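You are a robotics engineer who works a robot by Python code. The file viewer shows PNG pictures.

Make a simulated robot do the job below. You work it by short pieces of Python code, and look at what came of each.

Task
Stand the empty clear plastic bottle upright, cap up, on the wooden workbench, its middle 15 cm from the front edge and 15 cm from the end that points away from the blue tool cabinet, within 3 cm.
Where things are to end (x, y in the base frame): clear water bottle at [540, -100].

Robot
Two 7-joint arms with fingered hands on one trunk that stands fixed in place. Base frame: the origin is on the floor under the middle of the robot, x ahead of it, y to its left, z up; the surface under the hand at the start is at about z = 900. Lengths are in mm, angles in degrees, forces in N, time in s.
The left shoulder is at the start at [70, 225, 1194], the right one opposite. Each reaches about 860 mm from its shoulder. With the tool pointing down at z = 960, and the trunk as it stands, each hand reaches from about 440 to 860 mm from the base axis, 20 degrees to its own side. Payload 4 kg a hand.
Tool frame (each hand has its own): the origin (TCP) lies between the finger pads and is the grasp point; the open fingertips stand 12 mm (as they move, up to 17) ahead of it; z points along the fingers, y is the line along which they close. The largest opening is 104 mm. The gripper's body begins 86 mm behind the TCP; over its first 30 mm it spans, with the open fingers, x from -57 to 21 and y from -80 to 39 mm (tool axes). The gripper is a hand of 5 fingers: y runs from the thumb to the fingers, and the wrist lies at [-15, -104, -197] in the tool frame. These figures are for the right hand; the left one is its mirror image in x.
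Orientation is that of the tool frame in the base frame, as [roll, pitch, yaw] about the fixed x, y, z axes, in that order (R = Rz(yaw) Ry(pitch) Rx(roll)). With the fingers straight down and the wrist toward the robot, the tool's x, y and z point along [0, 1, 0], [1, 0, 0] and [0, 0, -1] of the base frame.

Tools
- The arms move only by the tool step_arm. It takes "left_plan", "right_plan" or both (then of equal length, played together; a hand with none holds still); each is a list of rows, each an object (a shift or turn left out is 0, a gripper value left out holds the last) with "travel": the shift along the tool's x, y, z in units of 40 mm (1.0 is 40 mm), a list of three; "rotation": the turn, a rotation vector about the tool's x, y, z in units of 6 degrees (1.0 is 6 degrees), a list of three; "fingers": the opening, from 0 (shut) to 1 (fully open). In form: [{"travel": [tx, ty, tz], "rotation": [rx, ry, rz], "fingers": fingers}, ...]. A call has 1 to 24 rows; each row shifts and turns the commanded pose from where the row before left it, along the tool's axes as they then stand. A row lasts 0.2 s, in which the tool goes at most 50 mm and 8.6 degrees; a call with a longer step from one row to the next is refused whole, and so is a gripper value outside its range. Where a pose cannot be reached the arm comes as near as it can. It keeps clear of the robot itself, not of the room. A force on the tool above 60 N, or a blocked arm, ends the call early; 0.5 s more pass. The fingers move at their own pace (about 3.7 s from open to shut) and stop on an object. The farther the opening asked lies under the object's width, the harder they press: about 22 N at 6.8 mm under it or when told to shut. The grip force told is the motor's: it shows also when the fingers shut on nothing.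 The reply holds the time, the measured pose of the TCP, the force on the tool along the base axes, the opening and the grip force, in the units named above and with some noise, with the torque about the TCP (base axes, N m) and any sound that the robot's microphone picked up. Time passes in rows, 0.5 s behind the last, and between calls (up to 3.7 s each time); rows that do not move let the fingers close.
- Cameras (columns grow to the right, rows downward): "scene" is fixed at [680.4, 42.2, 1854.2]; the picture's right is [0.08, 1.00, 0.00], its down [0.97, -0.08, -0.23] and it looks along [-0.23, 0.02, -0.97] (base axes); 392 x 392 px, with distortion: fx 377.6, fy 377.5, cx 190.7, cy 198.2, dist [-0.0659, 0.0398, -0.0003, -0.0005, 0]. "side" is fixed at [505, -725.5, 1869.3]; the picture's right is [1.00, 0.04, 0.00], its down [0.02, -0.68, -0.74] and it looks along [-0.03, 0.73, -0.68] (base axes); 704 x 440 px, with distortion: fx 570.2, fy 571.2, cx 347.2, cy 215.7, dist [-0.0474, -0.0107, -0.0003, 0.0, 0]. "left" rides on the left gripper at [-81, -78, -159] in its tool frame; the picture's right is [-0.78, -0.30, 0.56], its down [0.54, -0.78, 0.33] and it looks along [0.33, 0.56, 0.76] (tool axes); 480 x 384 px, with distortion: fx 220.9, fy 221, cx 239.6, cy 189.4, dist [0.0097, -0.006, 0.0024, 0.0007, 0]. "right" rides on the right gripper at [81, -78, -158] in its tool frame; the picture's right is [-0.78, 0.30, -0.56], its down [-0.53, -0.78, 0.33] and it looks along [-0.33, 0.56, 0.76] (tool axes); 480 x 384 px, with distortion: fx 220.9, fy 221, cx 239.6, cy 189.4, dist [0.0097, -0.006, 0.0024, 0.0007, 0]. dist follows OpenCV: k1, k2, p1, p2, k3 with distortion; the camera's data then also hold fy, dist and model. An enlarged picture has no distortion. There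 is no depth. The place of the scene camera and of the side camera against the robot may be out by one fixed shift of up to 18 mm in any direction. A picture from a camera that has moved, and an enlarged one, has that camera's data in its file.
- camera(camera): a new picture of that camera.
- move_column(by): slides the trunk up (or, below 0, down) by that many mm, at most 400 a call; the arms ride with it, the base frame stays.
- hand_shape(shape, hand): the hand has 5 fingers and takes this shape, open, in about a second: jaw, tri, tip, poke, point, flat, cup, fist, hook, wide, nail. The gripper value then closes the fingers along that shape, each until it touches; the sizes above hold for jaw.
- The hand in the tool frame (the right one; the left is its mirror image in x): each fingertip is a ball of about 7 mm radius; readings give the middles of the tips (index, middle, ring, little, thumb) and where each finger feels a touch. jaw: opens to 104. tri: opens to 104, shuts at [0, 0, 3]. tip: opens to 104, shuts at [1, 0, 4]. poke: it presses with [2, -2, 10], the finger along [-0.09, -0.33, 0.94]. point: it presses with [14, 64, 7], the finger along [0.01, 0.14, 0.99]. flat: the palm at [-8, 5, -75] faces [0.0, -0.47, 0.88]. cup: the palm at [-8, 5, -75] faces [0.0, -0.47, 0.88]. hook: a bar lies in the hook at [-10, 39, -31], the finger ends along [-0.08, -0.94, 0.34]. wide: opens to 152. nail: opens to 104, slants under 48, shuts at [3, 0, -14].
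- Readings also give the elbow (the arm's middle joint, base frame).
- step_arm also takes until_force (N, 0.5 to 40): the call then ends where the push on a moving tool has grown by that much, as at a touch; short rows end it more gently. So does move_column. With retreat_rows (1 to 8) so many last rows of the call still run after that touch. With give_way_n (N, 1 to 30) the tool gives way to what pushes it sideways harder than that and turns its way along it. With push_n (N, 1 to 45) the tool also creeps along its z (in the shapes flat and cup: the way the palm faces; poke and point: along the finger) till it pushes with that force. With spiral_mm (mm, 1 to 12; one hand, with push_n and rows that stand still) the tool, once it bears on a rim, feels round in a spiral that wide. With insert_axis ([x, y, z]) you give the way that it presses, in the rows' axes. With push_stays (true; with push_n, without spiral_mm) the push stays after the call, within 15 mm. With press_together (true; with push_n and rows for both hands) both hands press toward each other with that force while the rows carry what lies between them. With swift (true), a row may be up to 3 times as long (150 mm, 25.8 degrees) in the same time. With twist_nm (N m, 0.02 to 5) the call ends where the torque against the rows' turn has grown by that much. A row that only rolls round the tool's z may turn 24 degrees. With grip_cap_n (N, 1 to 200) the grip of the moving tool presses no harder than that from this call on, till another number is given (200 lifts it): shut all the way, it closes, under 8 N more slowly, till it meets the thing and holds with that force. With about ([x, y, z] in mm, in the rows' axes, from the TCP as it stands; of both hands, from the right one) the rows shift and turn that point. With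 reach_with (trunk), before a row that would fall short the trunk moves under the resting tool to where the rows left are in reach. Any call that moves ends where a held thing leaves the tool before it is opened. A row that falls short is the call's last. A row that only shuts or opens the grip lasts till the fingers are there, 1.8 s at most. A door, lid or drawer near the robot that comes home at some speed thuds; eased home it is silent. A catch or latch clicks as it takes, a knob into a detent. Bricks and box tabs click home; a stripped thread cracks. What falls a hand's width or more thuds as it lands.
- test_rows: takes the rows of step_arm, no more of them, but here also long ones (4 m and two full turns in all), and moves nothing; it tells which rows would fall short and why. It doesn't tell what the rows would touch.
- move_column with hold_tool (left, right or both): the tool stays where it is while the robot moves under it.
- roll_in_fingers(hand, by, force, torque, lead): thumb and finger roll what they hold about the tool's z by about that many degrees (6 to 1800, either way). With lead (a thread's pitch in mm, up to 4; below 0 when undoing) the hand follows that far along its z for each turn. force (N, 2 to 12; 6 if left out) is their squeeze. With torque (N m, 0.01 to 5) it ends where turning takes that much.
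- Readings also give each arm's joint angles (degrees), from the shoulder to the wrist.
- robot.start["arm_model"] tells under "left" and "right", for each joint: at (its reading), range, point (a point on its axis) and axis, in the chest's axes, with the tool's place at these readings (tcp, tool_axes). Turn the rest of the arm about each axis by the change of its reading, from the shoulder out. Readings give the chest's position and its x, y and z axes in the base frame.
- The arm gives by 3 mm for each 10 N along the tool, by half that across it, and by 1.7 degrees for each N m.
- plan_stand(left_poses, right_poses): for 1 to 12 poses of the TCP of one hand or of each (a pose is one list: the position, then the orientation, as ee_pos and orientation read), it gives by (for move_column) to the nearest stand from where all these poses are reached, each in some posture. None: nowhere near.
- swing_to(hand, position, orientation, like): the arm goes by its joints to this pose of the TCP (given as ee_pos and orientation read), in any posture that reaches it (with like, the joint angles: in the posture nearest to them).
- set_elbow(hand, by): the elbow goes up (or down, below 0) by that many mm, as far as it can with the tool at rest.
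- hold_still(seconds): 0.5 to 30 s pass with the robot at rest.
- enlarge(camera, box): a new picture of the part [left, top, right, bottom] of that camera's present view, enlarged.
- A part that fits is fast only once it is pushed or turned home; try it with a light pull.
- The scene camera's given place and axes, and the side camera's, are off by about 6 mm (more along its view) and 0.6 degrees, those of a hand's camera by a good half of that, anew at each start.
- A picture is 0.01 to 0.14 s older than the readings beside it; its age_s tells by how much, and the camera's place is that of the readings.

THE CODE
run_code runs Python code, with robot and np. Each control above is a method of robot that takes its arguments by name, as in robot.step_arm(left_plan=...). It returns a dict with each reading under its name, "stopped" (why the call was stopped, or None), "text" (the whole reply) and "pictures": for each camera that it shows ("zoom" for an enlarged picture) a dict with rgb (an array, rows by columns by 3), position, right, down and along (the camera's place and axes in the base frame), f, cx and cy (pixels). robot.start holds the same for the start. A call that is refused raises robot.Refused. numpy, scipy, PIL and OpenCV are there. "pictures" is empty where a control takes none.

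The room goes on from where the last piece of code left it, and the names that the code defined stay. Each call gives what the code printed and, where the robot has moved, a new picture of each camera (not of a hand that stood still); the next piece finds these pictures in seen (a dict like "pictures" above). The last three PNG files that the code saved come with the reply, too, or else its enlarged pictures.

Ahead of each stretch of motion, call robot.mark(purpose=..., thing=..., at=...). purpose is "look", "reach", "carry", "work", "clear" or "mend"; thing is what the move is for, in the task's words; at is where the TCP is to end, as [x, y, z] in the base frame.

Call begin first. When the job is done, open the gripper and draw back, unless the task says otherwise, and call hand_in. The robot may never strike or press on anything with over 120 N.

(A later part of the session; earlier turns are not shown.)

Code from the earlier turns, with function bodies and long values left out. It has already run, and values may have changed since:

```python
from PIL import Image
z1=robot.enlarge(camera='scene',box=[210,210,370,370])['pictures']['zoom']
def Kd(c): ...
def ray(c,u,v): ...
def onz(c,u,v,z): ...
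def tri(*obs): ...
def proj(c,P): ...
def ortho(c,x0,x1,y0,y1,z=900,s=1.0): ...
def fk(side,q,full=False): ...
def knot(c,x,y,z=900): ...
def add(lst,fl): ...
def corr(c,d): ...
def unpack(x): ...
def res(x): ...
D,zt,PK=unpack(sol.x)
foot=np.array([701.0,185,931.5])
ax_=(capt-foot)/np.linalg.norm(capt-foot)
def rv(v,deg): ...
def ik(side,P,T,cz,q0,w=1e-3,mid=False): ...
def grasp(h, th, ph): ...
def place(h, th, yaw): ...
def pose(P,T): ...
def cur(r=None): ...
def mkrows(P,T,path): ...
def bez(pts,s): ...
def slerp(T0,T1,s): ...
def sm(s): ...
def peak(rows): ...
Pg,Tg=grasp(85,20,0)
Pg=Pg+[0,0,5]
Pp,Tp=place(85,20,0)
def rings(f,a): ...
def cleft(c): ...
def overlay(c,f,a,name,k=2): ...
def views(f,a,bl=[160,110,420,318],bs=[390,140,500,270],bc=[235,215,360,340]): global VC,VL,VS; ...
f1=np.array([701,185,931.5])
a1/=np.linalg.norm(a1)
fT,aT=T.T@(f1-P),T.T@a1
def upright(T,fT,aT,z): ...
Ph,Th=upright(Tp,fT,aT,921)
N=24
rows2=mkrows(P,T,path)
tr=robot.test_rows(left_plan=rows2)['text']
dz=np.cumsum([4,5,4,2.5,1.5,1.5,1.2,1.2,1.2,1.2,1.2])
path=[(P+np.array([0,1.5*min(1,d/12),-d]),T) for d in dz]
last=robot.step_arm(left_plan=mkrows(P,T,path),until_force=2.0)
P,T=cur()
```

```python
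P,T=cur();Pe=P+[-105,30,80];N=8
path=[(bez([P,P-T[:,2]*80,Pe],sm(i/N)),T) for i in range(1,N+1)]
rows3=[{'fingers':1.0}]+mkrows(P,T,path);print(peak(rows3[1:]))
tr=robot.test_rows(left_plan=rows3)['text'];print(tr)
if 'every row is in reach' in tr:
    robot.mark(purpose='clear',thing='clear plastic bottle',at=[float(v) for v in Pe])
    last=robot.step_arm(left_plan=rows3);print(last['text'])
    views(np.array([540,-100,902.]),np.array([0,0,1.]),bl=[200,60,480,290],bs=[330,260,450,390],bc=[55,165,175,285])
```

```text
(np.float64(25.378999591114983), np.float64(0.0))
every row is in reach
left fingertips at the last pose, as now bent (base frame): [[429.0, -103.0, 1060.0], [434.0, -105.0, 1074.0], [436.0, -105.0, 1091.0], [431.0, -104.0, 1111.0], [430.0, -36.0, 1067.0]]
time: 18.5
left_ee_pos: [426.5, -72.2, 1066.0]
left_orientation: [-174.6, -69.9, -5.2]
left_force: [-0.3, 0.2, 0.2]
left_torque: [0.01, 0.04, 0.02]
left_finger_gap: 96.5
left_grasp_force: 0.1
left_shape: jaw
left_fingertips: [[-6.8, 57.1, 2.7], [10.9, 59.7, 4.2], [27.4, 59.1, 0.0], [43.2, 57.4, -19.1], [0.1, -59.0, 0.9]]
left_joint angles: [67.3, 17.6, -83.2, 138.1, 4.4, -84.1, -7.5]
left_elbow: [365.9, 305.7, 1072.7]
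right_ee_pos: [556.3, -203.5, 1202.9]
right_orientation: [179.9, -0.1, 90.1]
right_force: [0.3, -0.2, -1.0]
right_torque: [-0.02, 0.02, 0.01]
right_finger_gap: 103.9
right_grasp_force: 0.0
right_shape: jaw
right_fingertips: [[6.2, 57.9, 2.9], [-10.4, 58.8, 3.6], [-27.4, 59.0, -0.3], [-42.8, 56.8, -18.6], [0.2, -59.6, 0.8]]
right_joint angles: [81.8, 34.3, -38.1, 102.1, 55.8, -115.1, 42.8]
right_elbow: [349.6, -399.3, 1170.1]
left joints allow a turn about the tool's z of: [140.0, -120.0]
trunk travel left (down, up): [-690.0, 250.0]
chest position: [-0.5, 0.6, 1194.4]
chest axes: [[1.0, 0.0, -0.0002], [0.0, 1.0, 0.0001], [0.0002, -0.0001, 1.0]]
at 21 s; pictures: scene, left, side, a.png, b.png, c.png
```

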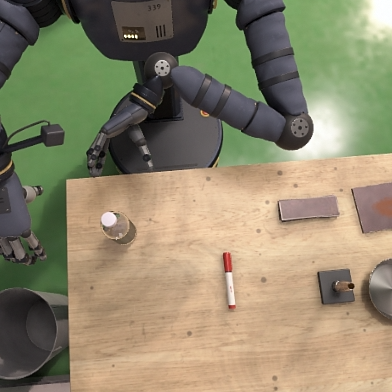

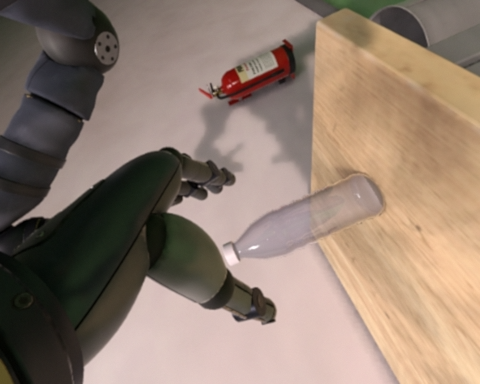

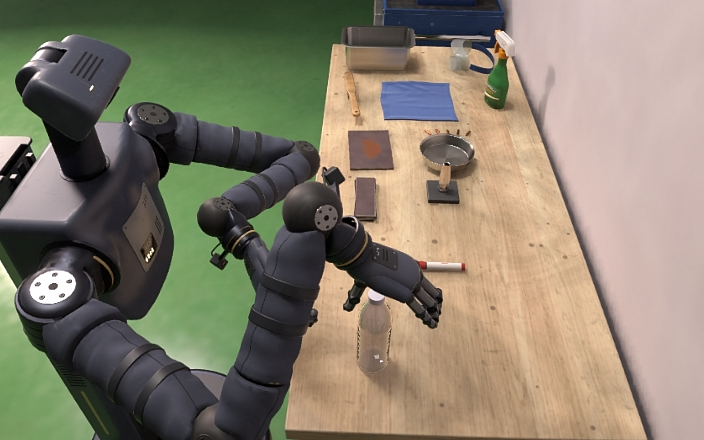

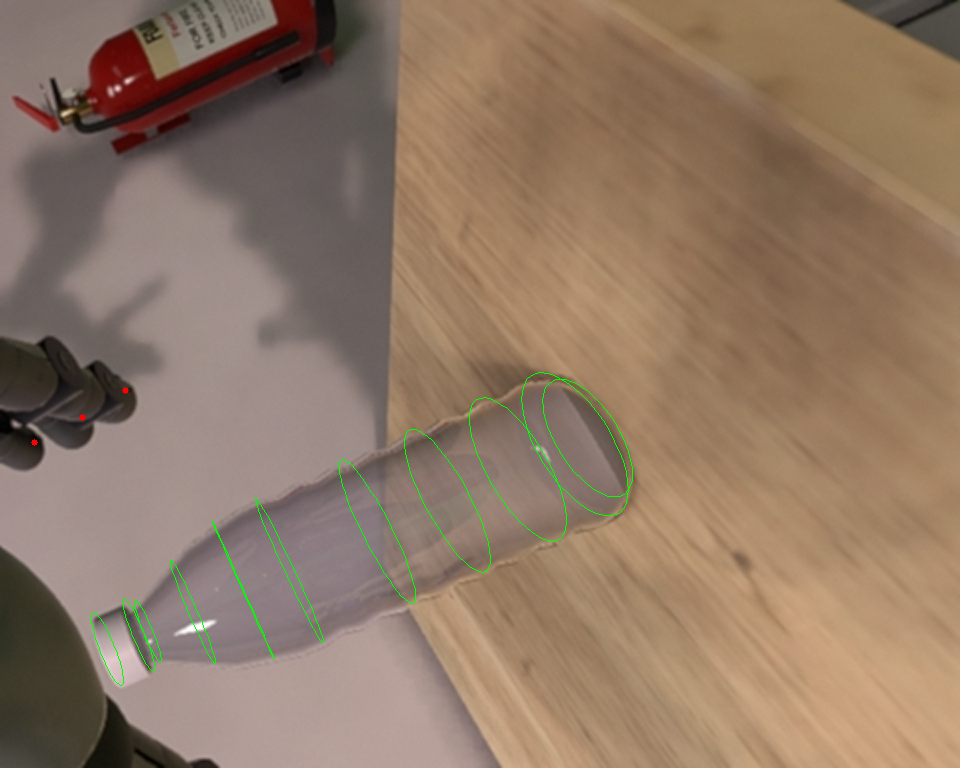

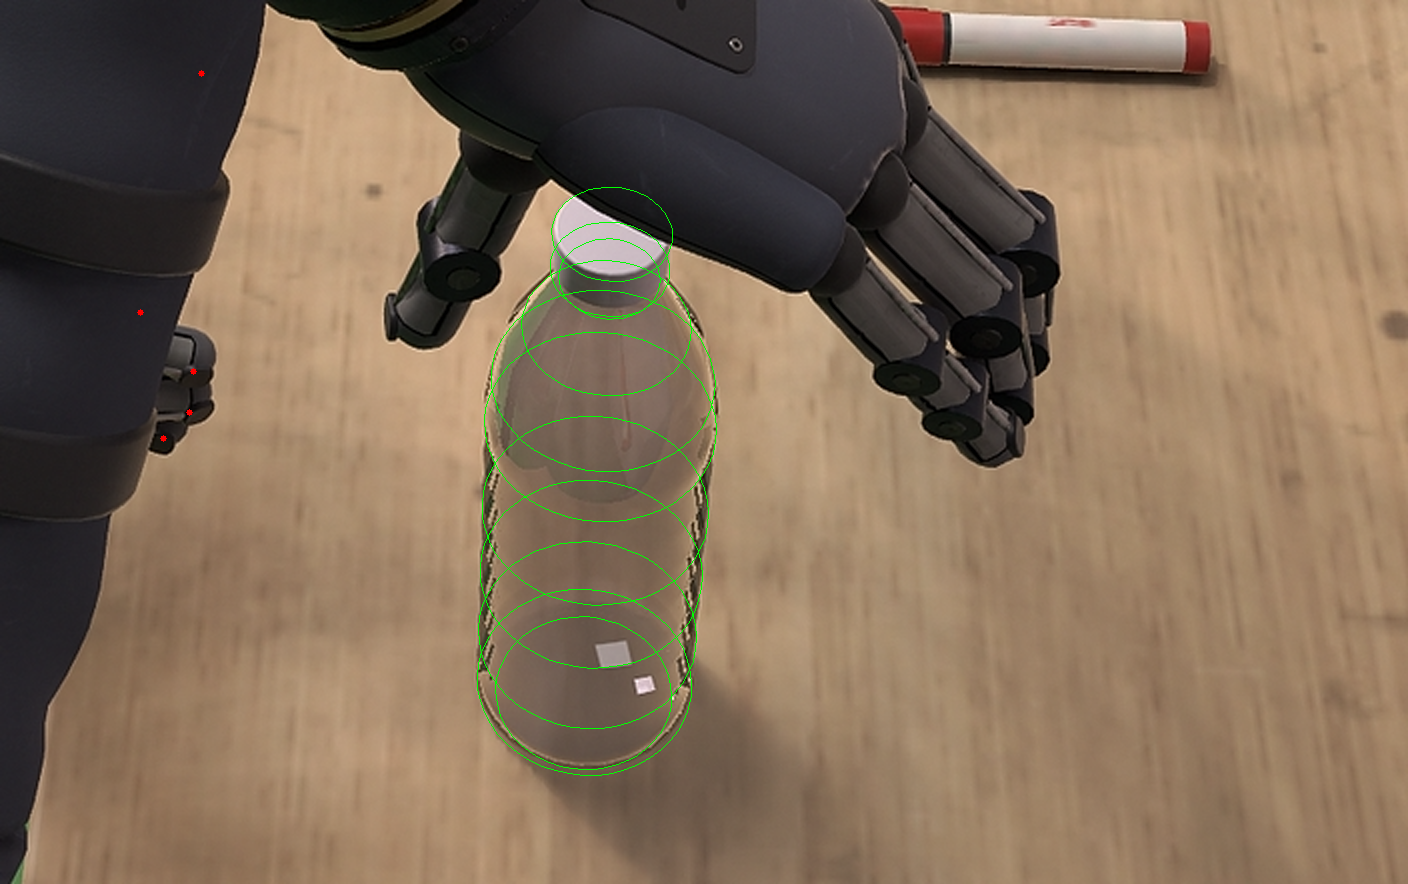

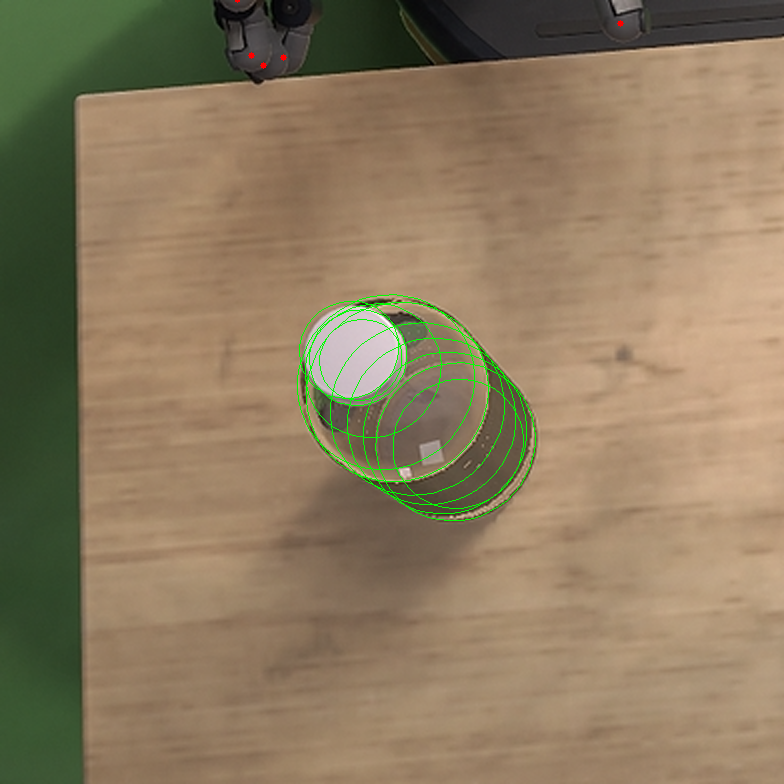

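```python
cp,e=tri((VC,353/2,353/2),(VS,609/2,230/2),(VL,108/2,652/2));print('cap top',cp,e)
fe=onz(VC,430/2,66/2,zt);en=onz(VC,80/2,470/2,zt)
print('from front edge',cp[0]-fe[0],'from end',cp[1]-en[1])
n=robot.enlarge(camera='scene',box=[210,210,370,370])['pictures']['zoom']
Image.fromarray(np.hstack([z1['rgb'],n['rgb'],robot.camera(camera='scene')['pictures']['scene']['rgb']])).save('cmp.png')
```

```text
cap top [ 540.4  -98.5 1109.8] [1.0, 1.0, 0.4]
from front edge 155.1376415853897 from end 148.4702454864842
at 23 s; pictures: cmp.png
```

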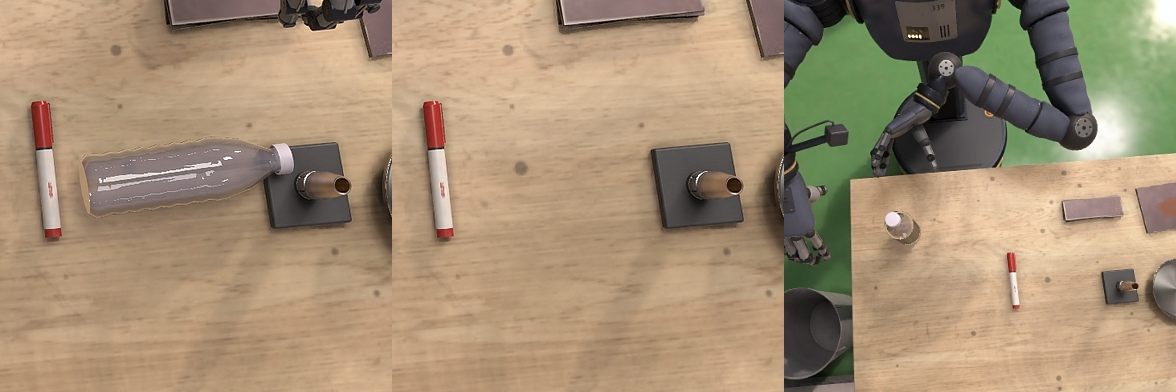

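Request:
hand_in()

```text
Handed in.
```

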